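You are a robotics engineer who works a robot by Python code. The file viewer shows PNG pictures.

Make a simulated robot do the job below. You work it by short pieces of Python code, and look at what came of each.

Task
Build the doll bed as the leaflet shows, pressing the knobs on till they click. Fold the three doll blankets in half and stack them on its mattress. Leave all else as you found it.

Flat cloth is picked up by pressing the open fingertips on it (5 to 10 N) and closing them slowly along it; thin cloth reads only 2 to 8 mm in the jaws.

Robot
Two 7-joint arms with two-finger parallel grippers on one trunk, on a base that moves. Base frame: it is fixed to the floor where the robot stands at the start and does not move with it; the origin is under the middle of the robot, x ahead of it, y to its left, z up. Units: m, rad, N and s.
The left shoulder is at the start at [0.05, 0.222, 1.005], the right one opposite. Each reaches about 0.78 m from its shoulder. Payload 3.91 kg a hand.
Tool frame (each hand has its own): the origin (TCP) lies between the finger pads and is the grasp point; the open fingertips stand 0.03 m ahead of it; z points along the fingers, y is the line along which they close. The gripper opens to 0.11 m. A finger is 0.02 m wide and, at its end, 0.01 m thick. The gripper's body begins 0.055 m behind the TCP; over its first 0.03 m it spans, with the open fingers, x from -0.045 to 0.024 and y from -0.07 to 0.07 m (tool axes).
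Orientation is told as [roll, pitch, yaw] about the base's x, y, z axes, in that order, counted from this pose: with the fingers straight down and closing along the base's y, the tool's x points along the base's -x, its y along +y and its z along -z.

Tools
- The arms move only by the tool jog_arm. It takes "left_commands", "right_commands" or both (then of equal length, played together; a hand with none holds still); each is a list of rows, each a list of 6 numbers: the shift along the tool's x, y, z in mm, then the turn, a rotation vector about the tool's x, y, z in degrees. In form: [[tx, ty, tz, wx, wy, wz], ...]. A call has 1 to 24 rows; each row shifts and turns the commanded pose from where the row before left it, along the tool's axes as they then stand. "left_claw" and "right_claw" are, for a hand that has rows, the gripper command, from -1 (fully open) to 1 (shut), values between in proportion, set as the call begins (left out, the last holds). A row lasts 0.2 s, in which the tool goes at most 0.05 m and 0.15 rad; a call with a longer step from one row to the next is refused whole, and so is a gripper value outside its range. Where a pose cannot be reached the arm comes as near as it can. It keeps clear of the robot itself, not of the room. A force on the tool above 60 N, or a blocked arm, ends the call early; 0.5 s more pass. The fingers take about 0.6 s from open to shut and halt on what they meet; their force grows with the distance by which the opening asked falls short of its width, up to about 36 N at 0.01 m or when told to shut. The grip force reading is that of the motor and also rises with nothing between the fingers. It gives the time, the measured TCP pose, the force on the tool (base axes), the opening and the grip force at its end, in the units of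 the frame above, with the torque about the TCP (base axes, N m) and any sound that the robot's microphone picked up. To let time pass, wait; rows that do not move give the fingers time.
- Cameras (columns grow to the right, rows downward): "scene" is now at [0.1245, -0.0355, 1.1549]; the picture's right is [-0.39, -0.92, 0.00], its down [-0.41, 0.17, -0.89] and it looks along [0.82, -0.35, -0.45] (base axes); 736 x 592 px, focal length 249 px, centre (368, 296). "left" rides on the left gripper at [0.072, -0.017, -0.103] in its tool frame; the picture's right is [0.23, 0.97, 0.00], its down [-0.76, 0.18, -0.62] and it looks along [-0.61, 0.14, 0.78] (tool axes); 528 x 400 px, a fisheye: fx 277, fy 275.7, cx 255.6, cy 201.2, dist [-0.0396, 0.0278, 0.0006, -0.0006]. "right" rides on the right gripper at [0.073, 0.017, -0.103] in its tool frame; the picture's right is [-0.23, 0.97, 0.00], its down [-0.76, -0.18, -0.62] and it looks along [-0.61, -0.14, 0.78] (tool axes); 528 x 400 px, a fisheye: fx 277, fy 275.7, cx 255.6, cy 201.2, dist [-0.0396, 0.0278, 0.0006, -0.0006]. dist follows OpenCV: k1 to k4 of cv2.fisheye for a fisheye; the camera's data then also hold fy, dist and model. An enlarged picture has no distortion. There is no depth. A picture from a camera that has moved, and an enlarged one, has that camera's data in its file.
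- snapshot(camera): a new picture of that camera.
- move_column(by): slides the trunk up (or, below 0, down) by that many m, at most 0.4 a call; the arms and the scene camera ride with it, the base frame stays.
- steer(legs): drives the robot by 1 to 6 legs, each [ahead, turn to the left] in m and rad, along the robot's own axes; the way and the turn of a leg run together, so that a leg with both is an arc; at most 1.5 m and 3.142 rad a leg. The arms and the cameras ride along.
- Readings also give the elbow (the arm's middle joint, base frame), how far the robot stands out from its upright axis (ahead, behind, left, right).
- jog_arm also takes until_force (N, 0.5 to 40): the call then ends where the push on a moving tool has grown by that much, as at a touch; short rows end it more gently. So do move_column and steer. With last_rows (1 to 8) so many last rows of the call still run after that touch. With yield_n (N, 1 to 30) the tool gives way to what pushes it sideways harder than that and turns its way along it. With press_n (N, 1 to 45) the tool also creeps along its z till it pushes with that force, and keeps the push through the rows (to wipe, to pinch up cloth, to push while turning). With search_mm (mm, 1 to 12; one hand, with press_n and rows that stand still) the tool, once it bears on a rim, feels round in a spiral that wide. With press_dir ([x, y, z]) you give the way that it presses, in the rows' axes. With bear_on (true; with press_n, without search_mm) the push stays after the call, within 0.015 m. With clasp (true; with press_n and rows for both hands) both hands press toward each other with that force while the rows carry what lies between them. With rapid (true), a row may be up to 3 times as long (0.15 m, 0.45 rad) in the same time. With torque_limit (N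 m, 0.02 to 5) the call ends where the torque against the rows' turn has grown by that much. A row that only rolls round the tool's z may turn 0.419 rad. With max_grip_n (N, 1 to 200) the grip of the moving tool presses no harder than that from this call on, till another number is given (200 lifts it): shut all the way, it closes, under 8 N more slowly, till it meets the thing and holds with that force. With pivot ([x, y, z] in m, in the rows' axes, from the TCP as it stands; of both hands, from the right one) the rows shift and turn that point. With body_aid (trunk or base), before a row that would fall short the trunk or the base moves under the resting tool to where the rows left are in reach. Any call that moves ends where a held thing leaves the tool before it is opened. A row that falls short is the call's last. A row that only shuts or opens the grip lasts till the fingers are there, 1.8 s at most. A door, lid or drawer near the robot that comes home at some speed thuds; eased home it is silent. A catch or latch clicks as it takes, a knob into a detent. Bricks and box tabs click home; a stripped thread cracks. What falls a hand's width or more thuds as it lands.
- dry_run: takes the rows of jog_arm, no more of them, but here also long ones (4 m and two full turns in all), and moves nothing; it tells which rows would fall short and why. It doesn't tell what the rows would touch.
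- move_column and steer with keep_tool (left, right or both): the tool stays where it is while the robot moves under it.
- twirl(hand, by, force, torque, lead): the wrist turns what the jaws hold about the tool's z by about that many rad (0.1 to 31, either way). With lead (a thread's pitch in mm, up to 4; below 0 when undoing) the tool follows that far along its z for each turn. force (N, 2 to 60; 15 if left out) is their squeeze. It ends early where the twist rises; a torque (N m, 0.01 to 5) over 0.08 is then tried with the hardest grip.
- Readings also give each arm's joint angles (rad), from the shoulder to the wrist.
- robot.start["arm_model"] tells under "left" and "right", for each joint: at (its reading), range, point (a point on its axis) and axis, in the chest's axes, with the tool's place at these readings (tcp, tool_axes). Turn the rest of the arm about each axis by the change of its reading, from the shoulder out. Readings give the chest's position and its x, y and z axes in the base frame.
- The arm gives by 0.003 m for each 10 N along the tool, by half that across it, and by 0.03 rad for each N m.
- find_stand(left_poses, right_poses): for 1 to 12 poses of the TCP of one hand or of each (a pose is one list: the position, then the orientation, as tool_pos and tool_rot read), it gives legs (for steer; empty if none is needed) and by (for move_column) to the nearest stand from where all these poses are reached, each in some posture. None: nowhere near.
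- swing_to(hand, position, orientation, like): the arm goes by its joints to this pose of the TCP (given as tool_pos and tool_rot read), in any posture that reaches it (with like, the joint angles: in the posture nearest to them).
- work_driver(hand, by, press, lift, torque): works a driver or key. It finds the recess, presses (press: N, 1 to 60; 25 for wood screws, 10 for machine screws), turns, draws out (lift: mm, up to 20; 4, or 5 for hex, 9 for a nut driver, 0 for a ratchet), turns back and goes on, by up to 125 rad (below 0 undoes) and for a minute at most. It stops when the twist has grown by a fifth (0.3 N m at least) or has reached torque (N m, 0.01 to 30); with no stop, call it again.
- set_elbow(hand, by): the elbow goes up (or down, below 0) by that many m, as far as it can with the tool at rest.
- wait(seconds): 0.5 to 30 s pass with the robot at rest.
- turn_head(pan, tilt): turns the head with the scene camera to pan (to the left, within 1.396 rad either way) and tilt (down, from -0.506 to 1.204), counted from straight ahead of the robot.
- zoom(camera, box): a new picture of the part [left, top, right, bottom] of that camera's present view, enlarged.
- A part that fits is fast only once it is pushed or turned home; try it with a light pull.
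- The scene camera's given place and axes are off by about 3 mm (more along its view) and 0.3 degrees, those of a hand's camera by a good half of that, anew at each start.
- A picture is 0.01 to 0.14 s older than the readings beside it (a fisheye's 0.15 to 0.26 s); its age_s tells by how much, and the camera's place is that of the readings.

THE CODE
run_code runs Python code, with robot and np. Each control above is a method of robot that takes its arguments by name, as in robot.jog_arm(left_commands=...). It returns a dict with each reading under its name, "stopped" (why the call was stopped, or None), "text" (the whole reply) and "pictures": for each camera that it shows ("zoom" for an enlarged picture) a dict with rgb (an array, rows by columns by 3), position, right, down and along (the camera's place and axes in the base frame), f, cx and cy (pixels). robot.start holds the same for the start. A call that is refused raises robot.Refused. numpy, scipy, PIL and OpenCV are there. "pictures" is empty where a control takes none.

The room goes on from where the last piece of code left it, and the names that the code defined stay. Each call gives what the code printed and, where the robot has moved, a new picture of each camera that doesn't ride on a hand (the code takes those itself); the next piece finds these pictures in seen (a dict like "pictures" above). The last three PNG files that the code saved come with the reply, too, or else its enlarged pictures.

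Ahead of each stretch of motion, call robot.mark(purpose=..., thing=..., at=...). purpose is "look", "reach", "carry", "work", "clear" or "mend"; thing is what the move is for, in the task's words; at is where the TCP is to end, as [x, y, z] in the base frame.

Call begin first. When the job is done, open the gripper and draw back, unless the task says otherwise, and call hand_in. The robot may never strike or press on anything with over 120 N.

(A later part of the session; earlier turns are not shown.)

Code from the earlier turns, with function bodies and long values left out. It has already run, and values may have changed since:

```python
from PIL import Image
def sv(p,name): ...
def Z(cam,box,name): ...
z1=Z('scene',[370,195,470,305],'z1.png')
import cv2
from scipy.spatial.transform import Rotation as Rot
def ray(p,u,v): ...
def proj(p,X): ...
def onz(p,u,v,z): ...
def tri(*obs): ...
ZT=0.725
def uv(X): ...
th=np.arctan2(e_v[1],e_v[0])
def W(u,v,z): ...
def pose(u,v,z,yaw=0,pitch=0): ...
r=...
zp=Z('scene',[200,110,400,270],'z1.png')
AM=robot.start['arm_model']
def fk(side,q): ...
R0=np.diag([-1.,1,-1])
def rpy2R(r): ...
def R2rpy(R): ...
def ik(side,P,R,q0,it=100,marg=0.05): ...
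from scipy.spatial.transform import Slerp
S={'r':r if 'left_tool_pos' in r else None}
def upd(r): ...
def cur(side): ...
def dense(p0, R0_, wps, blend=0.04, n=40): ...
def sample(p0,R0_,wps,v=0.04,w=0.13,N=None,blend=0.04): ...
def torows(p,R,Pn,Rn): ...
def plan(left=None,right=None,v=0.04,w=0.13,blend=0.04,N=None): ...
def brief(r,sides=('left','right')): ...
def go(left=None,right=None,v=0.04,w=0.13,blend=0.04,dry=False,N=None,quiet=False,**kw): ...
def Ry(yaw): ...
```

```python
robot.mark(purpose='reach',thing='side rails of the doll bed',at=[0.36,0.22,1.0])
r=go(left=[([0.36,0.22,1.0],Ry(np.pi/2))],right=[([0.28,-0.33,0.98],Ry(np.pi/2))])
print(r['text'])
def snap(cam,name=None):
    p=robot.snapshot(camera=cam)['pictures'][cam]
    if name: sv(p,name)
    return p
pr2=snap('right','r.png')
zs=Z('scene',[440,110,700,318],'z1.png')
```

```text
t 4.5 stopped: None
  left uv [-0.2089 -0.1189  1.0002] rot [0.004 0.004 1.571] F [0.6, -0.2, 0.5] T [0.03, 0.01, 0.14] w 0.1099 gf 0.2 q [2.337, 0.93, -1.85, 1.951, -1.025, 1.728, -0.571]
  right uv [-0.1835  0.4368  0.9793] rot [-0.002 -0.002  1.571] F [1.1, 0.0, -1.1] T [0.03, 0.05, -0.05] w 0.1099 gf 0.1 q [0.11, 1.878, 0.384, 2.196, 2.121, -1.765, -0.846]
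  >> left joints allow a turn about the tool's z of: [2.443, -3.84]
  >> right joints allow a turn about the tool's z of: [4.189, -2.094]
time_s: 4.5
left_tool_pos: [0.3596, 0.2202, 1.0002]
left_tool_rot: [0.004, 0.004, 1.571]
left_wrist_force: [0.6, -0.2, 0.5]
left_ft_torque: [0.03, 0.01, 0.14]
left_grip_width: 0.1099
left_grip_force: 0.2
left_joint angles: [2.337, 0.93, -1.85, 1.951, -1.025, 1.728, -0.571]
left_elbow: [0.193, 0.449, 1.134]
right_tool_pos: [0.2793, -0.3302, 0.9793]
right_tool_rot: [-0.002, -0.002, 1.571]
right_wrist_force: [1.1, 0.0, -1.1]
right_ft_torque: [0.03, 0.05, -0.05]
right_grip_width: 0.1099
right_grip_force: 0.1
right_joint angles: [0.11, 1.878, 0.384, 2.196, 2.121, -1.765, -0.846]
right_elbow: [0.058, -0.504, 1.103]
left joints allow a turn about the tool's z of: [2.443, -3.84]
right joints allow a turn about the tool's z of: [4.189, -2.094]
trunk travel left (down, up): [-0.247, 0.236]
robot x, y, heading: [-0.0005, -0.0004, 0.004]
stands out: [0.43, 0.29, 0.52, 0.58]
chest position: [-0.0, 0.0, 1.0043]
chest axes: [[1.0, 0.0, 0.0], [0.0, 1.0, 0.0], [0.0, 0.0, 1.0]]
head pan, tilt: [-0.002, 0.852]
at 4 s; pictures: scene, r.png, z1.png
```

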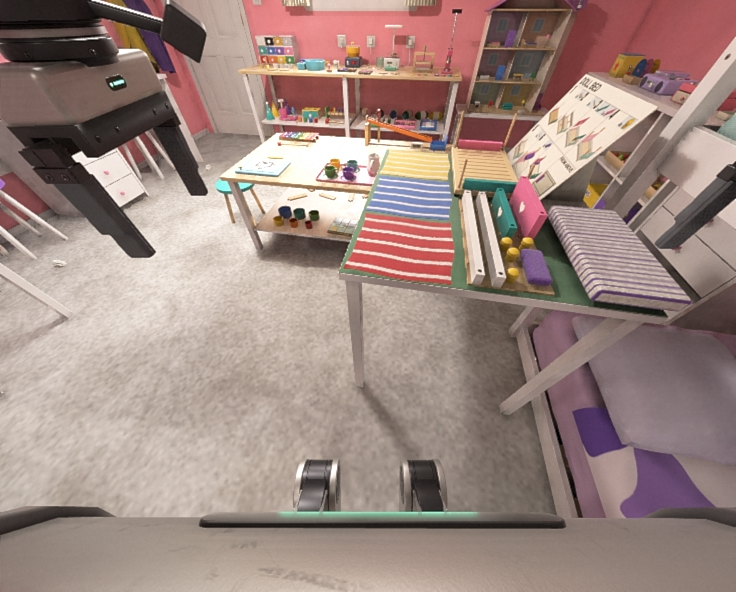

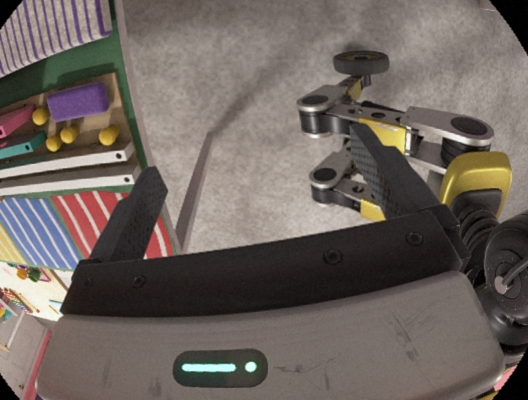

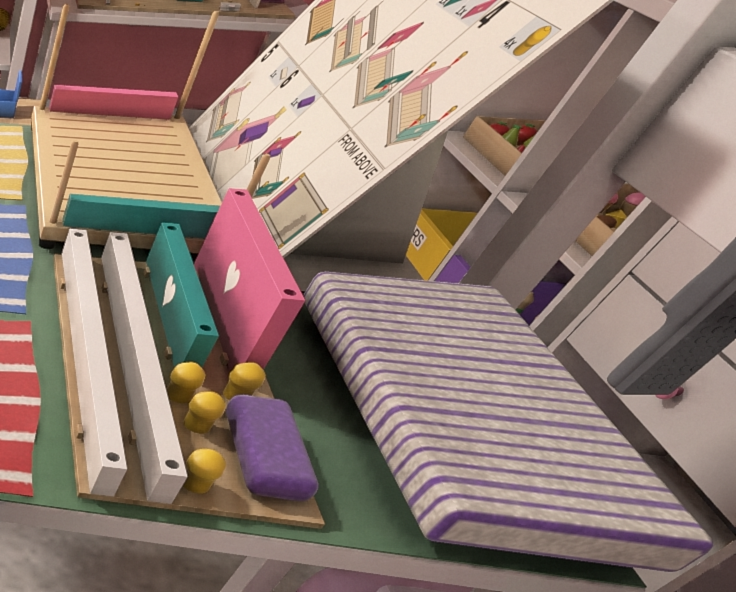

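```python
s2=seen['scene']
zk=robot.zoom(camera='right',box=[280,30,528,290])['pictures']['zoom']; sv(zk,'z1.png')
zk2=Z('scene',[270,420,470,580],'z2.png')
print(tri((s2,423,461),(pr2,301,117)))
print(tri((s2,318,461),(pr2,311,190)))
print('wheel',onz(pr2,362,62,0.09),onz(pr2,333,62,0.09),onz(pr2,390,62,0.09))
def ony(p,u,v,y):
    o,d=ray(p,u,v); return o+d*(y-o[1])/d[1]
for y in (-0.15,-0.1,-0.05,0):
    print(y,ony(pr2,442,185,y),ony(pr2,455,225,y),ony(pr2,472,128,y),ony(pr2,318,100,y))
```

```text
(array([ 0.2107, -0.1307,  0.4225]), [0.002, 0.002])
(array([0.213 , 0.1198, 0.4062]), [0.0023, 0.0023])
wheel [-0.083  -0.1809  0.09  ] [ 0.029  -0.1931  0.09  ] [-0.1996 -0.172   0.09  ]
-0.15 [ 0.0363 -0.15    0.7987] [ 0.061  -0.15    0.8795] [-0.1521 -0.15    0.6392] [ 0.1499 -0.15    0.3657]
-0.1 [-0.0084 -0.1     0.7427] [ 0.0212 -0.1     0.8394] [-0.234  -0.1     0.5516] [ 0.1277 -0.1     0.2242]
-0.05 [-0.0531 -0.05    0.6867] [-0.0186 -0.05    0.7994] [-0.3159 -0.05    0.4641] [ 0.1054 -0.05    0.0827]
0 [-0.0978  0.      0.6307] [-0.0585 -0.      0.7593] [-0.3977  0.      0.3766] [ 0.0832  0.     -0.0589]
at 4 s; pictures: z1.png, z2.png
```

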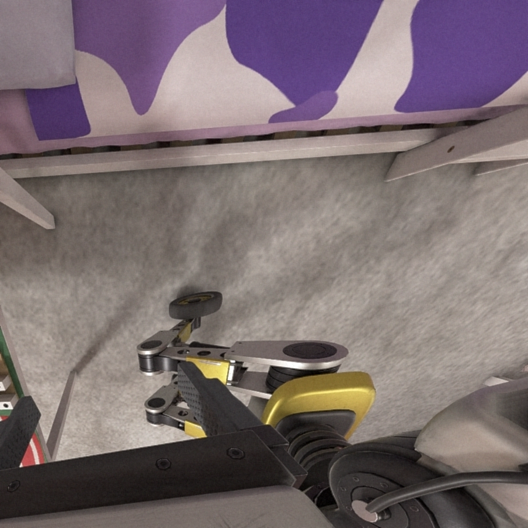

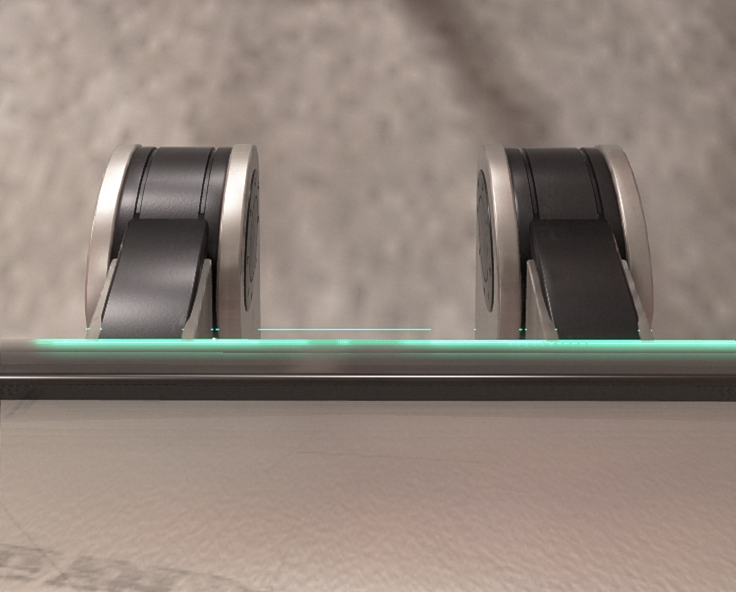

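```python
def simlegs(x,y,h,legs):
    for a,t in legs:
        if abs(t)<1e-6: x+=a*np.cos(h); y+=a*np.sin(h)
        else: x+=a/t*(np.sin(h+t)-np.sin(h)); y-=a/t*(np.cos(h+t)-np.cos(h))
        h+=t
        print('  ',uv(np.array([x,y,0])),h-th)
    return x,y,h
legs=[[0,0.857],[0.765,0],[0.787,-2.622]]
simlegs(-0.0005,-0.0004,0.004,legs)
robot.mark(purpose='reach',thing='side rails of the doll bed',at=list(W(0.64,0.01,1.0)))
r=upd(robot.steer(legs=legs))
print(r['text'])
x,y,h=r['robot x, y, heading']; print(uv(np.array([x,y,0])),h-th)
```

```text
[-0.5207  0.1659  0.    ] 2.6224029753710196
   [-0.1412 -0.4982  0.    ] 2.6224029753710196
   [ 0.4196 -0.3494  0.    ] 0.0004029753710195205
time_s: 17.1
left_tool_pos: [1.1853, -0.0445, 0.9996]
left_tool_rot: [0.003, 0.003, -0.183]
left_wrist_force: [-0.7, -0.9, 0.9]
left_ft_torque: [0.15, -0.11, 0.08]
left_grip_width: 0.1099
left_grip_force: 0.1
left_joint angles: [2.332, 0.929, -1.848, 1.95, -1.026, 1.728, -0.571]
left_elbow: [1.441, 0.078, 1.134]
right_tool_pos: [0.6593, 0.1337, 0.9792]
right_tool_rot: [-0.002, -0.002, -0.181]
right_wrist_force: [-0.6, -0.6, -0.3]
right_ft_torque: [-0.01, -0.17, -0.06]
right_grip_width: 0.1099
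right_grip_force: 0.0
right_joint angles: [0.108, 1.881, 0.384, 2.196, 2.121, -1.761, -0.846]
right_elbow: [0.529, 0.383, 1.104]
trunk travel left (down, up): [-0.246, 0.236]
robot x, y, heading: [1.035, 0.3484, -1.752]
stands out: [0.43, 0.29, 0.52, 0.58]
chest position: [1.0342, 0.3495, 1.0043]
chest axes: [[-0.1801, -0.9837, 0.0002], [0.9837, -0.1801, 0.0], [0.0001, 0.0002, 1.0]]
head pan, tilt: [-0.002, 0.852]
cut short: leg 3
[ 0.4299 -0.3727  0.    ] 0.009402975371019417
at 17 s; pictures: scene
```

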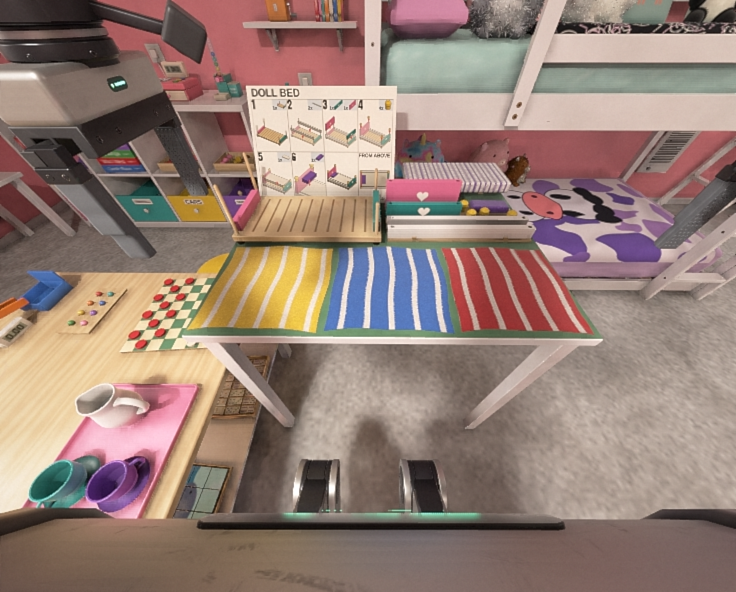

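```python
print(r['stopped'])
s3=seen['scene']
a1=Z('scene',[240,80,405,212],'z1.png')
a2=Z('scene',[205,130,395,282],'z2.png')
a3=Z('scene',[375,130,545,266],'z3.png')
```

```text
None
at 17 s; pictures: z1.png, z2.png, z3.png
```

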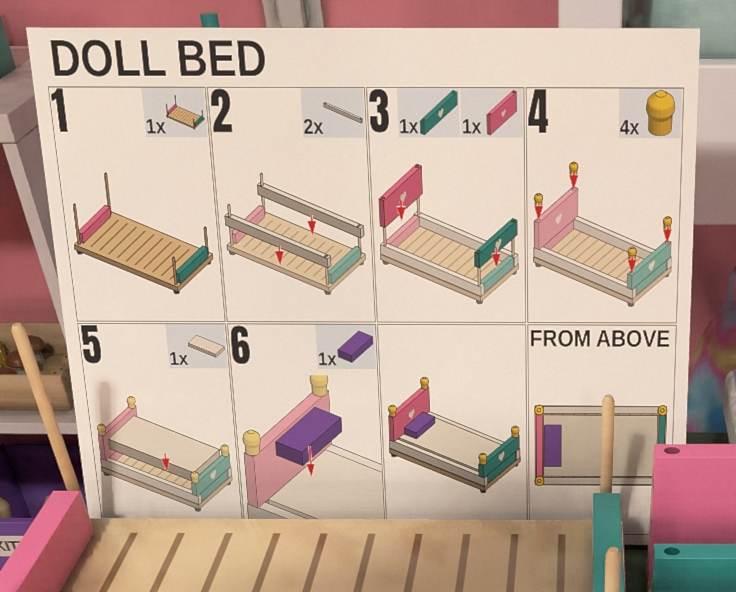

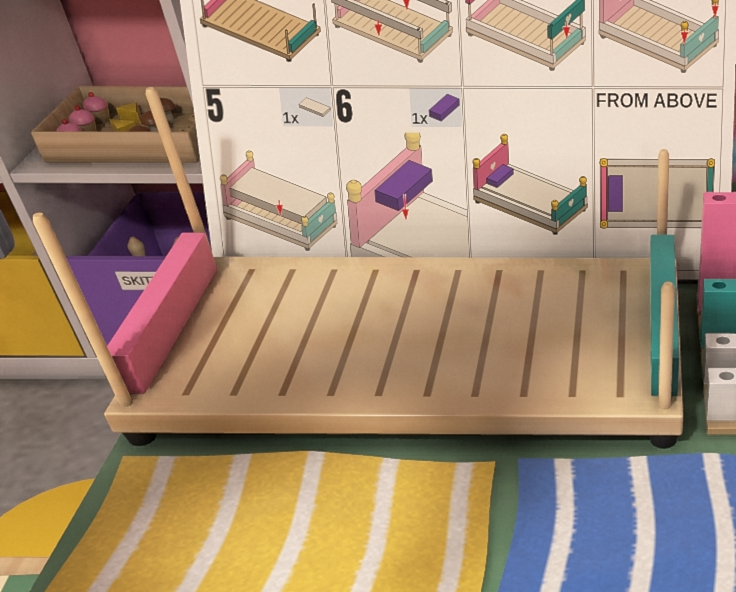

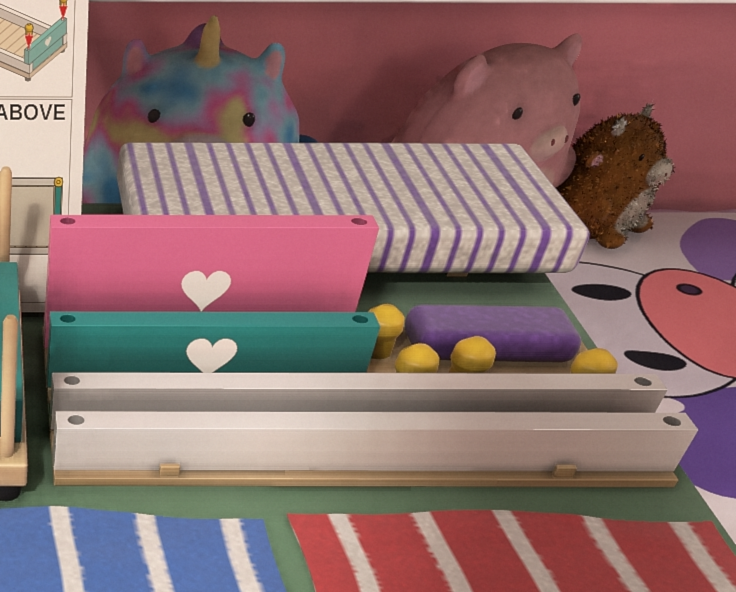

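```python
obs=dict(
 postHN_top=[(zs,66,7),(a2,39,215)],
 postHF_top=[(zs,216,13),(a2,151,89)],
 postFN_top=[(zs,76,144),(a2,668,284)],
 postFF_top=[(zs,267,155),(a2,665,151)],
 postFN_bot=[(zs,53,223),(a2,666,403)],
 postHN_bot=[(zs,41,109),(a2,124,401)],
 rail1L=[(zs,78,233),(a3,76,419)], rail1R=[(zs,113,457),(a3,672,420)],
 rail2L=[(zs,118,237),(a3,72,380)], rail2R=[(zs,173,464),(a3,642,381)],
 tealL=[(zs,170,227),(a3,68,318)], tealR=[(zs,205,327),(a3,360,319)],
 pinkL=[(zs,240,193),(a3,67,220)], pinkR=[(zs,290,292),(a3,359,221)],
 k1=[(zs,206,463),(a3,594,366)], k2=[(zs,207,405),(a3,473,354)], k3=[(zs,187,375),(a3,418,361)], k4=[(zs,247,376),(a3,386,321)],
 matNR=[(zs,445,513),(a3,586,227)], matFR=[(zs,708,542),(a3,518,144)], matFL=[(zs,492,287),(a3,124,144)], matNRb=[(zs,430,540),(a3,575,270)],
 red1=[(s2,344,266),(s3,592,333)], corner=[(s2,340,269),(s3,602,338)],
)
M={}
for k,ob in obs.items():
    X,e=tri(*ob); M[k]=X; print(k,uv(X),e)
print('legs',uv(onz(s3,472,428,0)),uv(onz(s3,290,426,0)))
print('corners',uv(onz(s3,602,338,ZT)),uv(onz(s3,184,336,ZT)))
print('play',uv(onz(s3,178,510,0.52)),uv(onz(s3,215,365,0.52)))
```

```text
postHN_top [0.7661 0.2789 0.8755] [0.0013, 0.0013]
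postHF_top [0.7654 0.4646 0.8768] [0.0013, 0.0013]
postFN_top [0.413  0.2798 0.8351] [0.001, 0.001]
postFF_top [0.4121 0.4633 0.8377] [0.0012, 0.0012]
postFN_bot [0.412  0.2787 0.753 ] [0.0008, 0.0008]
postHN_bot [0.766  0.2775 0.7542] [0.0016, 0.0016]
rail1L [0.3722 0.2997 0.7616] [0.0018, 0.0018]
rail1R [0.0197 0.302  0.7603] [0.0009, 0.0009]
rail2L [0.3721 0.3413 0.7615] [0.0013, 0.0013]
rail2R [0.0202 0.3447 0.7602] [0.001, 0.001]
tealL [0.3731 0.3887 0.7764] [0.0011, 0.0011]
tealR [0.1875 0.3906 0.7755] [0.0011, 0.0011]
pinkL [0.3736 0.4402 0.8152] [0.0009, 0.0009]
pinkR [0.1872 0.4405 0.8148] [0.0007, 0.0007]
k1 [0.0354 0.3741 0.7526] [0.0007, 0.0007]
k2 [0.1085 0.388  0.7525] [0.0005, 0.0005]
k3 [0.1469 0.3783 0.7531] [0.0006, 0.0006]
k4 [0.1551 0.4286 0.7531] [0.0005, 0.0005]
matNR [-0.0037  0.5164  0.7726] [0.0042, 0.0042]
matFR [-0.0041  0.6683  0.7738] [0.0015, 0.0015]
matFL [0.3129 0.6696 0.7738] [0.0001, 0.0001]
matNRb [-0.0078  0.5184  0.745 ] [0.0003, 0.0003]
red1 [0.0154 0.0036 0.7276] [0.0018, 0.0018]
corner [ 0.0033 -0.0049  0.7269] [0.0037, 0.0037]
legs [0.0068 0.0137 0.    ] [0.7526 0.015  0.    ]
corners [ 0.0001 -0.0073  0.725 ] [ 0.7736 -0.0093  0.725 ]
play [ 0.7781 -0.2523  0.52  ] [0.8278 0.0316 0.52  ]
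at 17 s; pictures: none, as the robot has not moved
```

```python
def RT(yaw=0,pitch=0,roll=0):  # tool orientation, yaw counted in the table frame (0 = tool -x along +v)
    return rpy2R([roll,pitch,th+yaw])
def chest(uc,vc,phi,z=1.0045):
    return W(uc,vc,z),Rot.from_euler('z',th-phi).as_matrix()
def chain(side,ch,poses,q0,verbose=True):
    c,Rc=ch; q=np.array(q0); out=[]
    p,R,_,_=fk(side,q); p=c+Rc@p; R=Rc@R
    for nm,P,Rr in poses:
        sl=Slerp([0,1],Rot.from_matrix([R,Rr]))
        for t in np.linspace(0,1,9)[1:]:
            q,e=ik(side,Rc.T@(p+(P-p)*t-c),Rc.T@sl(t).as_matrix(),q,it=30)
        p,R=P,Rr; pts=fk(side,q)[2]
        if verbose: print(nm,'err %.4f'%e,'d %.3f'%np.linalg.norm(pts[5]-pts[1]),np.round(q,2),'elbow',np.round(uv(c+Rc@pts[3]),2))
        out.append(e)
    return q,out
hp=np.pi/2
poses=[('rail2',W(0.196,0.343,0.765),RT(hp)),('up',W(0.196,0.343,0.93),RT(hp)),('far',W(0.589,0.464,0.93),RT(hp)),('fardown',W(0.589,0.464,0.79),RT(hp)),
('near',W(0.589,0.279,0.93),RT(hp)),('pink',W(0.28,0.44,0.8),RT(hp)),('pinkup',W(0.28,0.44,0.97),RT(hp)),('head',W(0.766,0.372,0.97),RT(np.pi)),('headdown',W(0.766,0.372,0.86),RT(np.pi)),
('teal',W(0.28,0.39,0.77),RT(hp)),('foot',W(0.412,0.372,0.89),RT(np.pi)),('k4',W(0.155,0.429,0.76),RT(hp+0.6)),('HF',W(0.766,0.464,0.92),RT(np.pi)),('k1',W(0.035,0.374,0.76),RT(hp+0.6))]
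for st in [(0.365,-0.125,0.52),(0.34,-0.125,0.52)]:
    print(st); chain('left',chest(*st),poses,S['r']['left_joint angles'])
simlegs(*S['r']['robot x, y, heading'],[[0.265,-0.53]])
```

```text
(0.365, -0.125, 0.52)
rail2 err 0.0000 d 0.463 [ 1.79  0.34 -2.06  1.46 -1.3   1.19 -0.04] elbow [0.46 0.31 1.06]
up err 0.0000 d 0.475 [ 2.05  0.36 -1.92  1.39 -1.1   1.5  -0.11] elbow [0.48 0.29 1.13]
far err 0.0000 d 0.454 [ 2.3   1.34 -2.08  1.51 -1.43  1.79 -0.91] elbow [0.75 0.23 1.05]
fardown err 0.0000 d 0.439 [ 2.06  1.39 -2.22  1.59 -1.49  1.4  -0.89] elbow [0.75 0.23 1.03]
near err 0.0000 d 0.281 [ 1.7   1.79 -1.2   2.28 -1.26  1.96 -0.5 ] elbow [0.81 0.14 1.01]
pink err 0.0000 d 0.483 [ 1.47  0.63 -1.46  1.35 -1.66  1.61 -0.34] elbow [0.55 0.33 0.98]
pinkup err 0.0000 d 0.507 [ 1.77  0.54 -1.36  1.19 -1.53  1.92 -0.38] elbow [0.52 0.32 1.06]
head err 0.0941 d 0.510 [ 2.92  1.5  -2.52  1.17 -1.65  1.96  0.14] elbow [0.78 0.2  1.03]
headdown err 0.0000 d 0.417 [ 1.98  1.94 -1.67  1.7  -1.68  1.87  0.27] elbow [0.82 0.1  0.97]
teal err 0.0001 d 0.443 [ 1.7   0.65 -1.91  1.57 -1.46  1.32 -0.16] elbow [0.55 0.33 1.03]
foot err 0.0000 d 0.372 [ 2.06  1.09 -1.92  1.91 -1.33  1.58  1.3 ] elbow [0.68 0.28 1.07]
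k4 err 0.0002 d 0.553 [ 1.59  0.15 -1.86  0.82 -1.36  1.37  0.2 ] elbow [0.41 0.3  1.  ]
HF err 0.0000 d 0.505 [ 2.23  1.57 -1.85  1.21 -1.71  1.93  0.13] elbow [0.78 0.19 1.01]
k1 err 0.0389 d 0.582 [ 1.53 -0.24 -1.88  0.38 -1.29  1.41  0.18] elbow [0.31 0.23 0.99]
(0.34, -0.125, 0.52)
rail2 err 0.0000 d 0.446 [ 1.81  0.42 -2.08  1.55 -1.33  1.18 -0.02] elbow [0.46 0.32 1.06]
up err 0.0000 d 0.458 [ 2.08  0.44 -1.92  1.49 -1.11  1.5  -0.1 ] elbow [0.48 0.3  1.13]
far err 0.0000 d 0.457 [ 2.33  1.39 -2.07  1.49 -1.46  1.82 -0.97] elbow [0.73 0.22 1.05]
fardown err 0.0000 d 0.443 [ 2.09  1.45 -2.23  1.57 -1.51  1.43 -0.96] elbow [0.74 0.22 1.02]
near err 0.0000 d 0.287 [ 1.64  1.87 -1.16  2.26 -1.27  1.95 -0.61] elbow [0.79 0.11 1.01]
pink err 0.0000 d 0.470 [ 1.43  0.7  -1.4   1.42 -1.69  1.63 -0.35] elbow [0.54 0.32 0.97]
pinkup err 0.0000 d 0.495 [ 1.74  0.62 -1.31  1.27 -1.54  1.96 -0.38] elbow [0.52 0.32 1.05]
head err 0.0939 d 0.531 [ 2.92  1.48 -2.52  1.02 -1.69  1.96 -0.01] elbow [0.75 0.2  1.04]
headdown err 0.0000 d 0.432 [ 1.95  1.95 -1.64  1.62 -1.7   1.86  0.18] elbow [0.8  0.1  0.97]
teal err 0.0001 d 0.429 [ 1.71  0.73 -1.91  1.64 -1.48  1.32 -0.17] elbow [0.55 0.32 1.03]
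foot err 0.0000 d 0.364 [ 2.06  1.17 -1.9   1.94 -1.35  1.62  1.26] elbow [0.68 0.27 1.06]
k4 err 0.0001 d 0.536 [ 1.6   0.26 -1.87  0.97 -1.38  1.35  0.24] elbow [0.41 0.31 1.01]
HF err 0.0000 d 0.517 [ 2.22  1.57 -1.82  1.12 -1.75  1.93  0.04] elbow [0.76 0.19 1.01]
k1 err 0.0010 d 0.587 [ 1.49 -0.35 -1.87  0.14 -1.31  1.46  0.04] elbow [0.27 0.2  0.98]
   [ 0.3637 -0.1193  0.    ] -0.5205970246289806
at 17 s; pictures: none, as the robot has not moved
```

```python
legs=[[0.10,-0.38],[0.163,-0.15]]
simlegs(*S['r']['robot x, y, heading'],legs)
chain('left',chest(0.347,-0.128,0.52,1.065),poses,S['r']['left_joint angles'])
robot.mark(purpose='reach',thing='side rails of the doll bed',at=list(W(0.36,0.29,1.06)))
upd(robot.move_column(by=0.06))
r=upd(robot.steer(legs=legs)); brief(r)
x,y,h=r['robot x, y, heading']; print(uv(np.array([x,y,0])),h-th)
r=upd(robot.turn_head(pan=0.62,tilt=0.80))
```

```text
[ 0.4121 -0.2749  0.    ] -0.3705970246289807
   [ 0.3419 -0.128   0.    ] -0.5205970246289806
rail2 err 0.0000 d 0.463 [ 1.68  0.37 -2.11  1.46 -1.4   1.09 -0.03] elbow [0.45 0.32 1.08]
up err 0.0000 d 0.453 [ 1.97  0.43 -1.96  1.51 -1.19  1.39 -0.07] elbow [0.48 0.3  1.17]
far err 0.0000 d 0.448 [ 2.22  1.42 -2.13  1.54 -1.48  1.65 -0.95] elbow [0.74 0.22 1.09]
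fardown err 0.0000 d 0.452 [ 1.94  1.38 -2.29  1.52 -1.48  1.22 -0.95] elbow [0.73 0.23 1.08]
near err 0.0000 d 0.269 [ 2.2   1.93 -1.83  2.32 -1.49  1.96 -0.61] elbow [0.8  0.11 1.01]
pink err 0.0001 d 0.482 [ 1.71  0.61 -2.07  1.35 -1.35  1.2  -0.38] elbow [0.52 0.32 1.09]
pinkup err 0.0000 d 0.486 [ 2.    0.62 -1.96  1.33 -1.2   1.53 -0.42] elbow [0.54 0.31 1.16]
head err 0.0000 d 0.438 [ 1.79  1.89 -1.39  1.59 -1.63  1.96  0.21] elbow [0.8  0.11 1.05]
headdown err 0.0000 d 0.428 [ 1.74  1.96 -1.71  1.64 -1.63  1.59  0.21] elbow [0.81 0.09 1.05]
teal err 0.0001 d 0.446 [ 1.55  0.68 -1.88  1.55 -1.58  1.24 -0.18] elbow [0.54 0.32 1.05]
foot err 0.0000 d 0.362 [ 1.84  1.17 -1.84  1.95 -1.48  1.51  1.28] elbow [0.68 0.27 1.09]
k4 err 0.0002 d 0.552 [ 1.45  0.19 -1.81  0.83 -1.47  1.3   0.19] elbow [0.4  0.3  1.03]
HF err 0.0000 d 0.507 [ 1.95  1.62 -1.76  1.19 -1.66  1.74  0.09] elbow [0.77 0.18 1.06]
k1 err 0.0222 d 0.582 [ 1.41 -0.22 -1.83  0.38 -1.41  1.33  0.17] elbow [0.3  0.23 1.01]
t 25.3 stopped: stopped in leg 2: the robot was blocked (the scanner: something stands in the base's way); the commanded pose is now the measured one
  left uv [0.3981 0.2446 1.0593] rot [ 0.003  0.003 -0.663] F [-0.8, -0.4, 0.6] T [0.06, 0.01, 0.13] w 0.1099 gf 0.1 q [2.332, 0.929, -1.847, 1.95, -1.026, 1.728, -0.571]
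  right uv [-0.0551 -0.0771  1.0395] rot [-0.002 -0.002 -0.663] F [0.3, -0.5, 1.8] T [0.02, 0.1, -0.12] w 0.1099 gf 0.1 q [0.108, 1.881, 0.386, 2.194, 2.121, -1.765, -0.846]
  >> stops so far: 1
  >> stopped in leg 2: the robot was blocked (the scanner: something stands in the base's way); the commanded pose is now the measured one
[ 0.3643 -0.1756  0.    ] -0.4705970246289808
at 27 s; pictures: scene
```

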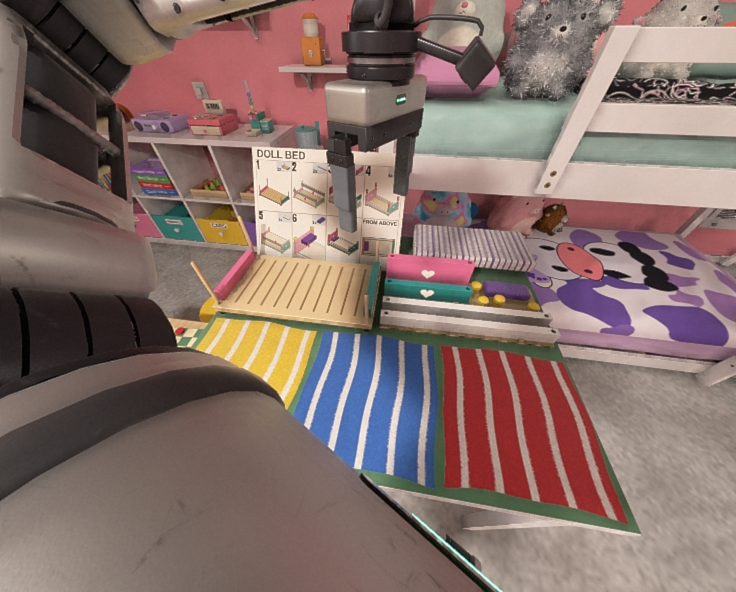

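```python
s4=seen['scene']
print({k:v for k,v in s4.items() if k!='rgb'}, uv(s4['position']))
b1=Z('scene',[180,200,390,368],'z1.png')
b2=Z('scene',[370,215,570,375],'z2.png')
l4=snap('left','l.png')
```

```text
{'position': array([0.9071, 0.0554, 1.1853]), 'right': array([-0.9991,  0.0434,  0.    ]), 'down': array([ 0.0311,  0.7161, -0.6973]), 'along': array([-0.0303, -0.6966, -0.7168]), 'f': 249.1, 'cx': 368.0, 'cy': 296.0, 'age_s': 0.028} [ 0.3599 -0.0608  1.1853]
at 27 s; pictures: z1.png, z2.png, l.png
```

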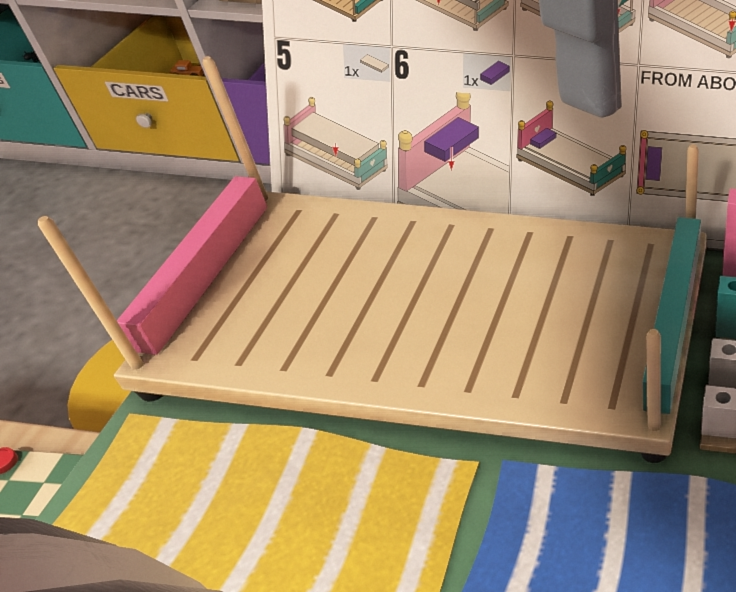

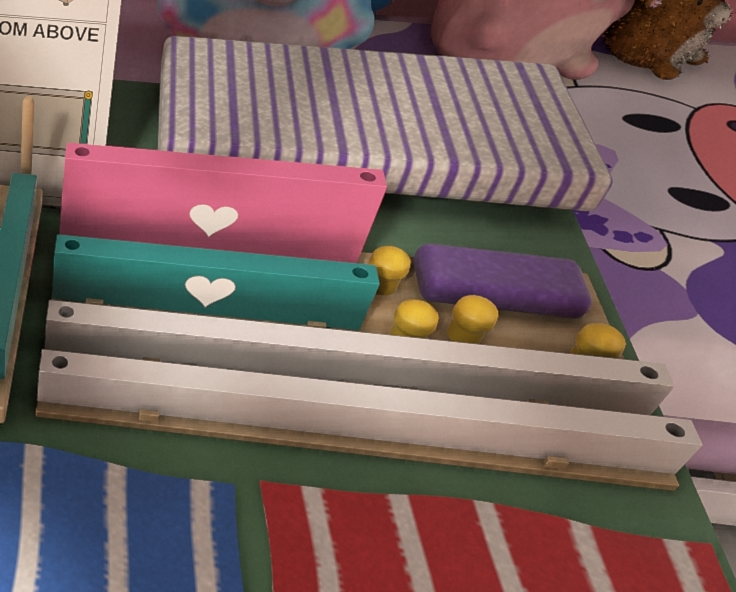

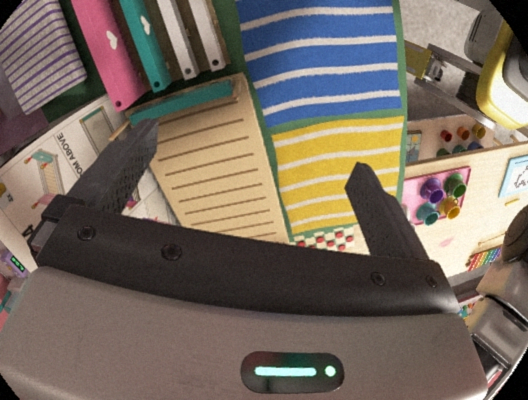

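```python
c1=Z('left',[150,20,270,140],'z1.png')
c2=Z('left',[80,40,200,160],'z2.png')
print({k:v for k,v in c1.items() if k!='rgb'}, uv(c1['position']))
def crop(p,pts,name,half=24,sc=8,mark=True):
    ims=[]
    for (u,v) in pts:
        Mx=np.float32([[sc,0,-(u-half)*sc],[0,sc,-(v-half)*sc]])
        im=cv2.warpAffine(p['rgb'],Mx,(2*half*sc,2*half*sc),flags=cv2.INTER_CUBIC)
        if mark:
            c=half*sc
            for a,b in(((c-60,c),(c-12,c)),((c+12,c),(c+60,c)),((c,c-60),(c,c-12)),((c,c+12),(c,c+60))): cv2.line(im,a,b,(0,255,0),1)
        ims.append(im)
    Image.fromarray(np.hstack(ims)).save(name)
for k in ['rail1L','rail2L','tealL','pinkL','postFN_top','postFN_bot','postFF_top']: print(k,proj(c1,M[k]),proj(c2,M[k]),proj(b1,M[k]),proj(b2,M[k]))
```

```text
{'position': array([ 0.819 , -0.2206,  1.1633]), 'right': array([0.421 , 0.907 , 0.0041]), 'down': array([ 0.7094, -0.332 ,  0.6217]), 'along': array([ 0.5653, -0.2589, -0.7832]), 'f': 861.3, 'cx': 446.7, 'cy': 722.8, 'age_s': 0.234} [0.3256 0.2269 1.1633]
rail1L [297.7988 234.3066] [553.3007 197.3017] [723.0938 398.8056] [ 60.0001 363.4377]
rail2L [203.6724 261.5608] [467.7094 222.0845] [729.1248 351.7171] [ 66.3325 313.9972]
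tealL [ 90.1631 302.3669] [364.4927 259.1905] [735.2412 287.5925] [ 72.7543 246.6697]
pinkL [-62.3698 362.997 ] [225.791  314.3228] [744.2452 197.5427] [ 82.208  152.1221]
postFN_top [360.9418 376.8385] [610.7181 326.9092] [654.3173 332.8931] [-12.2116 294.2331]
postFN_bot [376.4832 316.8379] [624.8502 272.3493] [656.1359 425.9634] [-10.3022 391.9521]
postFF_top [-81.6985 492.3713] [208.215  431.9658] [694.608  147.2665] [30.0916 99.3347]
at 27 s; pictures: z1.png, z2.png
```

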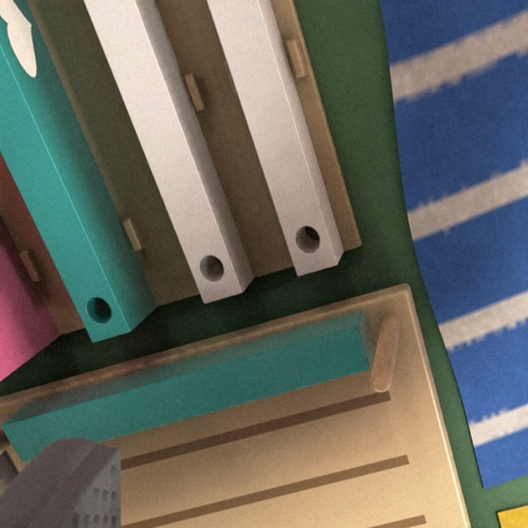

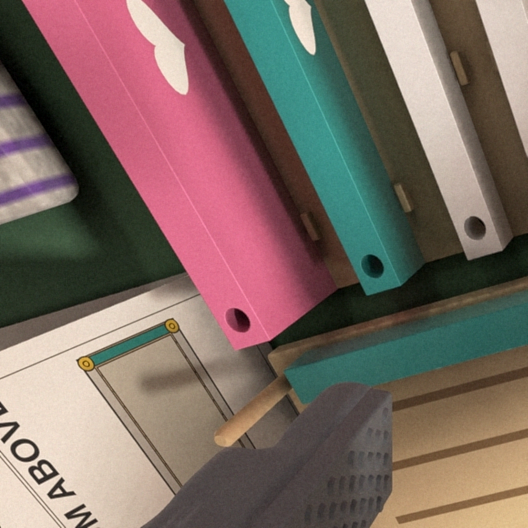

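```python
from scipy import ndimage as ndi
def hole(p,u,v,rad=16,thr=None):
    im=p['rgb'].astype(float); im=ndi.gaussian_filter(im,(0.7,0.7,0))
    u0,v0=int(round(u)),int(round(v)); R=int(rad*1.5)+2
    x0,y0=max(0,u0-R),max(0,v0-R)
    sub=im[y0:v0+R+1,x0:u0+R+1]; g=sub.sum(2)
    yy,xx=np.mgrid[:g.shape[0],:g.shape[1]]; d=np.hypot(xx+x0-u,yy+y0-v)
    face=np.percentile(g[(d<rad*1.3)],80); 
    m=g<face*(thr or 0.8)
    lab,n=ndi.label(m); 
    dark=np.unravel_index(np.argmin(np.where(d<rad*0.6,g,1e9)),g.shape)
    mm=ndi.binary_fill_holes(lab==lab[dark])
    return (round(float(xx[mm].mean()+x0),1),round(float(yy[mm].mean()+y0),1),int(mm.sum()))
print(tri((z1,326,77),(a1,27,28)),uv(tri((z1,326,77),(a1,27,28))[0]),uv(tri((z1,574,173),(a1,700,29))[0]),uv(tri((z1,163,360),(b1,273,196))[0]))
def claw(w): return float(np.clip(1-2*w/0.11,-1,1))
robot.mark(purpose='reach',thing='first side rail',at=list(W(0.196,0.301,0.764)))
r=go(left=[(W(0.196,0.301,0.96),RT(hp))])
l5=snap('left','l.png')
d1=Z('left',[190,110,330,250],'z1.png')
d2=Z('left',[150,0,330,180],'z2.png')
```

```text
(array([ 1.1835, -0.7068,  0.9889]), [0.0023, 0.0023]) [0.7757 0.6353 0.9889] [0.3576 0.635  0.9883] [0.7748 0.4922 0.7385]
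t 28.6 stopped: None
  left uv [0.1956 0.3007 0.9603] rot [ 0.004 -0.003 -0.195] F [-0.9, -2.0, -0.2] T [0.32, -0.11, 0.01] w 0.1099 gf 0.1 q [1.993, 0.274, -1.943, 1.316, -1.11, 1.454, -0.168]
  >> left joints allow a turn about the tool's z of: [2.793, -3.491]
  >> stops so far: 1
at 29 s; pictures: scene, l.png, z1.png, z2.png
```

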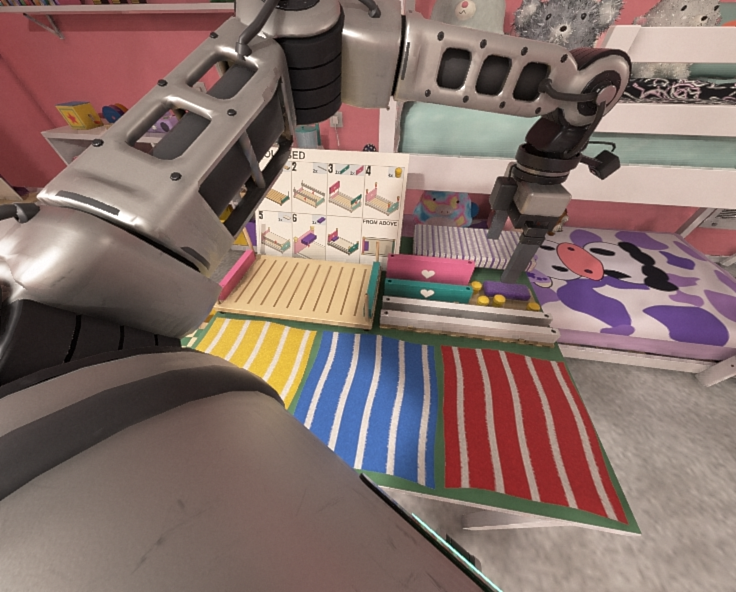

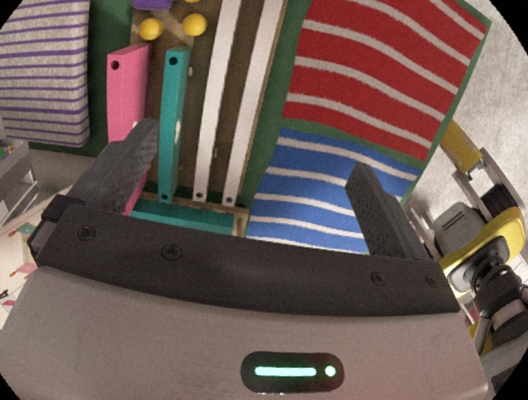

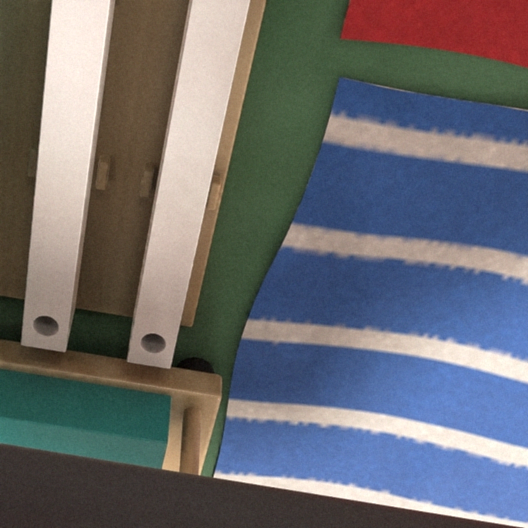

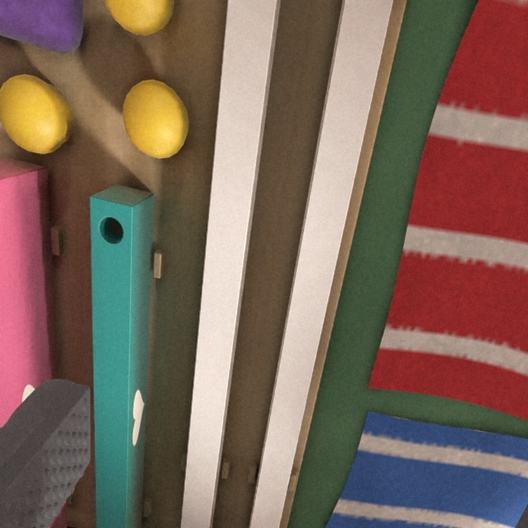

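```python
d3=Z('left',[80,10,200,130],'z1.png')
print([proj(d3,M[k]) for k in('pinkR','tealR')])
OBS=[]  # (name, picture, cam, stand, u, v, sigma_px)
def add(nm,p,cam,st,u,v,sig=1.0,auto=None):
    if auto:
        h=hole(p,u,v,auto); print(nm,(u,v),h); u,v=h[:2]
    OBS.append((nm,p,cam,st,u,v,sig))
for nm,u,v in [('rail1L',78,233),('rail1R',113,457),('rail2L',118,237),('rail2R',173,464),('tealL',170,227),('tealR',205,327),('pinkL',240,193),('pinkR',290,292)]: add(nm,zs,'scene',0,u,v,1,auto=8)
for nm,u,v in [('rail1L',76,419),('rail1R',672,420),('rail2L',72,380),('rail2R',642,381),('tealL',68,318),('tealR',360,319),('pinkL',67,220),('pinkR',359,221)]: add(nm,a3,'scene',1,u,v,1,auto=9)
for nm,u,v in [('rail1L',60,362),('rail1R',675,429),('rail2L',66,312),('rail2R',649,372),('tealL',72,244),('tealR',360,272),('pinkL',82,152),('pinkR',367,177)]: add(nm,b2,'scene',2,u,v,0.7,auto=10)
for nm,u,v in [('rail1L',307,238),('rail2L',211,267),('tealL',99,309)]: add(nm,c1,'left',2,u,v,1,auto=15)
for nm,u,v in [('pinkL',238,320)]: add(nm,c2,'left',2,u,v,1,auto=15)
for nm,u,v in [('rail1L',153,343),('rail2L',46,326)]: add(nm,d1,'left',2,u,v,1,auto=14)
add('tealR',d2,'left',2,111,229,1,auto=15)
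crop(b1,[(43,218),(208,60),(653,332),(693,148)],'z2.png',half=20,sc=8)
crop(b1,[(137,364),(655,426)],'z3.png',half=20,sc=8)
```

```text
[array([232.6276, 306.0567]), array([427.9649, 323.6625])]
rail1L (78, 233) (78.0, 234.0, 35)
rail1R (113, 457) (112.4, 456.5, 101)
rail2L (118, 237) (117.0, 234.0, 596)
rail2R (173, 464) (171.6, 463.8, 102)
tealL (170, 227) (171.1, 227.5, 33)
tealR (205, 327) (205.1, 327.4, 56)
pinkL (240, 193) (239.4, 192.8, 62)
pinkR (290, 292) (289.4, 291.8, 64)
rail1L (76, 419) (75.5, 419.5, 126)
rail1R (672, 420) (671.5, 420.7, 135)
rail2L (72, 380) (70.1, 379.3, 657)
rail2R (642, 381) (642.5, 381.1, 116)
tealL (68, 318) (67.2, 318.3, 99)
tealR (360, 319) (359.7, 318.7, 101)
pinkL (67, 220) (67.2, 220.6, 85)
pinkR (359, 221) (358.5, 221.0, 86)
rail1L (60, 362) (59.5, 361.9, 172)
rail1R (675, 429) (674.7, 429.6, 207)
rail2L (66, 312) (65.4, 311.5, 151)
rail2R (649, 372) (648.7, 372.3, 175)
tealL (72, 244) (71.8, 244.5, 123)
tealR (360, 272) (359.6, 272.5, 131)
pinkL (82, 152) (81.5, 151.3, 106)
pinkR (367, 177) (367.4, 176.4, 116)
rail1L (307, 238) (307.5, 239.1, 537)
rail2L (211, 267) (211.8, 268.0, 519)
tealL (99, 309) (99.0, 309.8, 513)
pinkL (238, 320) (238.0, 319.9, 458)
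rail1L (153, 343) (152.8, 342.5, 387)
rail2L (46, 326) (45.7, 325.3, 398)
tealR (111, 229) (111.5, 230.2, 501)
at 29 s; pictures: z1.png, z2.png, z3.png
```

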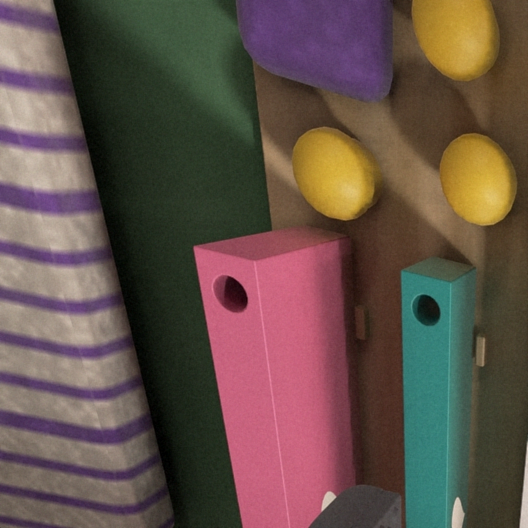

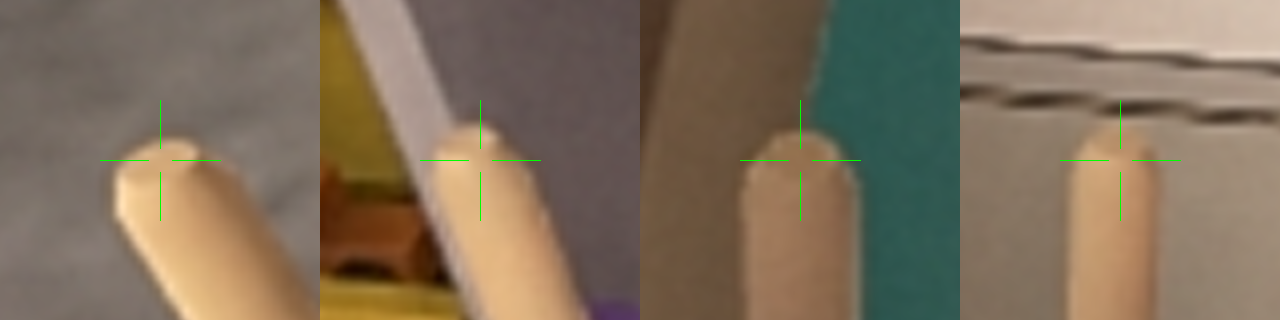

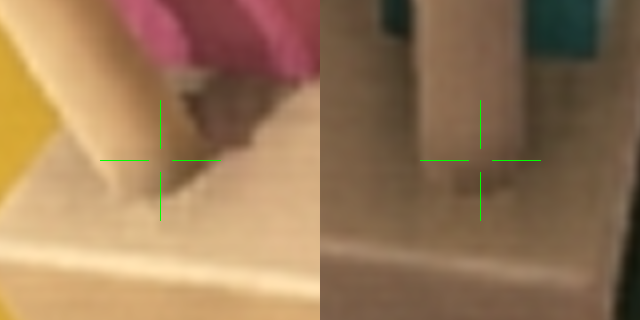

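```python
crop(zs,[(66,7),(216,13),(76,144),(267,155)],'z1.png',half=20,sc=8)
crop(a2,[(39,215),(151,89),(668,284),(665,151)],'z2.png',half=20,sc=8)
crop(c1,[(382,383),(390,322)],'t1.png',half=20,sc=8); crop(c2,[(222,439)],'t2.png',half=20,sc=8)
Image.fromarray(np.hstack([np.array(Image.open('t1.png')),np.array(Image.open('t2.png'))])).save('z3.png')
```

```text
at 29 s; pictures: t1.png, t2.png, z3.png
```

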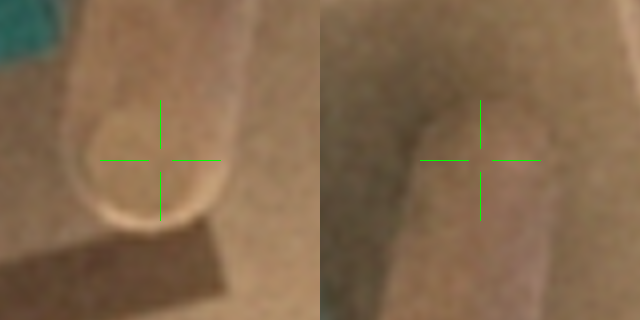

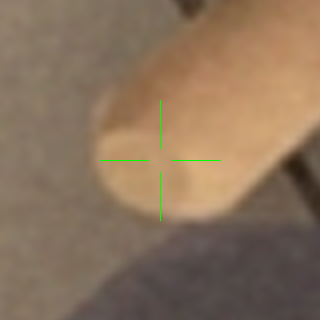

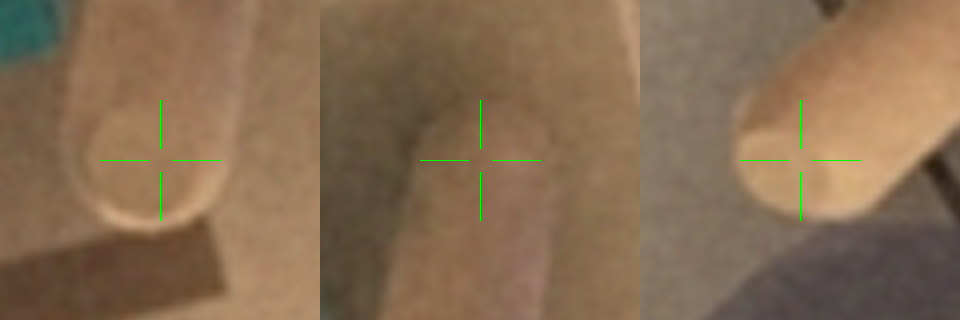

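```python
crop(zs,[(66,7),(216,13),(76,144),(267,155)],'z1.png',half=20,sc=8)
crop(a2,[(39,215),(151,89),(668,284),(665,151)],'z2.png',half=20,sc=8)
```

```text
at 29 s; pictures: z1.png, z2.png
```

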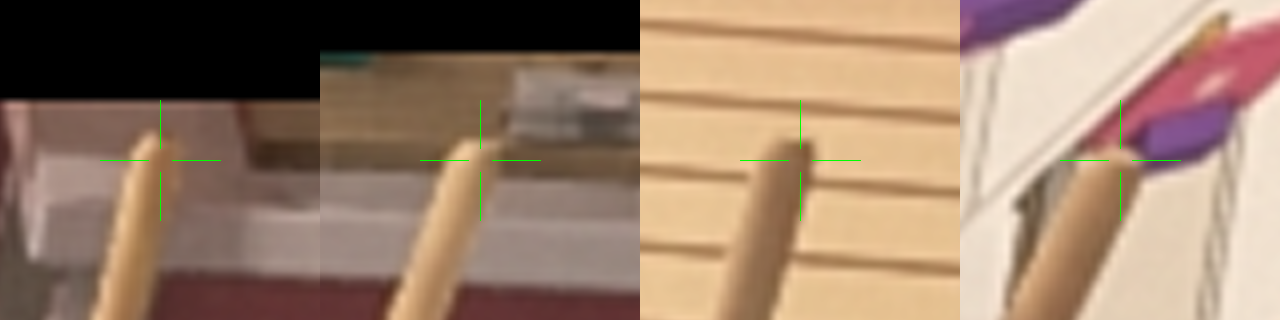

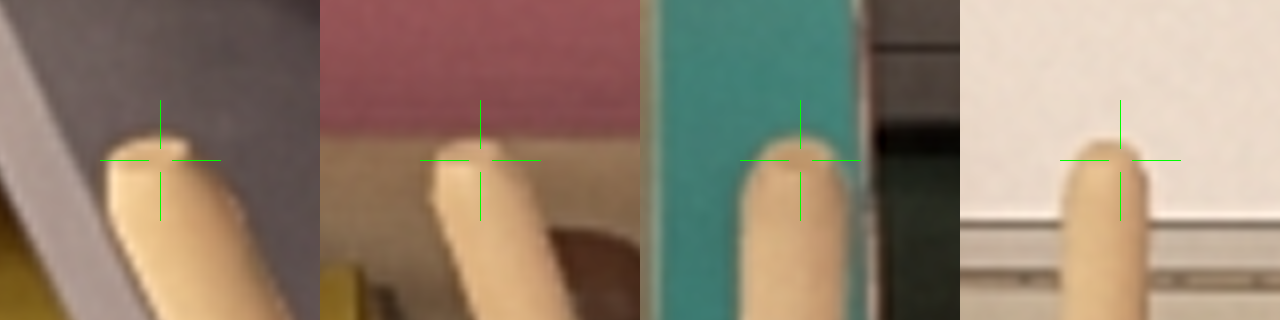

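```python
OBS=[o for o in OBS if not(o[0]=='rail2L' and o[3] in(0,1))]
add('rail2L',zs,'scene',0,118,237,1.5); add('rail2L',a3,'scene',1,71.5,380,1.5)
add('pinkR',d3,'left',2,231,294,1); add('tealR',d3,'left',2,426,310,1,auto=18)
for p,st,L in[(zs,0,[(65.8,4.4),(215.8,11.2),(75.3,142.4),(266.6,154.6)]),(a2,1,[(38,214),(150,87.6),(667.7,283.4),(663.6,150)]),(b1,2,[(43,217.6),(207.5,57.5),(653,331),(693,146)])]:
    for nm,(u,v) in zip(['HN','HF','FN','FF'],L): add(nm,p,'scene',st,u,v,0.8)
add('FN',c1,'left',2,379.7,383.2,1); add('FF',c2,'left',2,219.8,440.5,1)
f1=Z('left',[105,95,195,185],'z1.png'); f2=Z('left',[315,135,405,225],'z2.png')
p,R=cur('left')
for sy,f in((-1,f1),(1,f2)):
    for sx in(-1,1): print(sy,sx,proj(f,p+R@np.array([sx*0.01,sy*0.055,0.03])),proj(f,p+R@np.array([sx*0.01,sy*0.065,0.03])))
f3=Z('scene',[470,165,590,290],'z3.png')
for sy in(-1,1):
    for sx in(-1,1): print(sy,sx,proj(f3,p+R@np.array([sx*0.01,sy*0.055,0.03])),proj(f3,p+R@np.array([sx*0.01,sy*0.065,0.03])))
```

```text
tealR (426, 310) (426.4, 309.9, 691)
-1 -1 [342.0699 361.988 ] [256.9871 345.131 ]
-1 1 [341.8697 206.2967] [249.1744 186.3268]
1 -1 [119.7541 321.3033] [193.2159 335.858 ]
1 1 [191.12   185.7577] [269.7275 202.6925]
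-1 -1 [156.5123 357.0783] [152.0346 342.977 ]
-1 1 [210.635  361.6387] [205.3209 347.4051]
1 -1 [216.5917 546.2806] [223.2761 567.3312]
1 1 [282.0068 552.8036] [289.9557 574.0943]
at 29 s; pictures: z1.png, z2.png, z3.png
```

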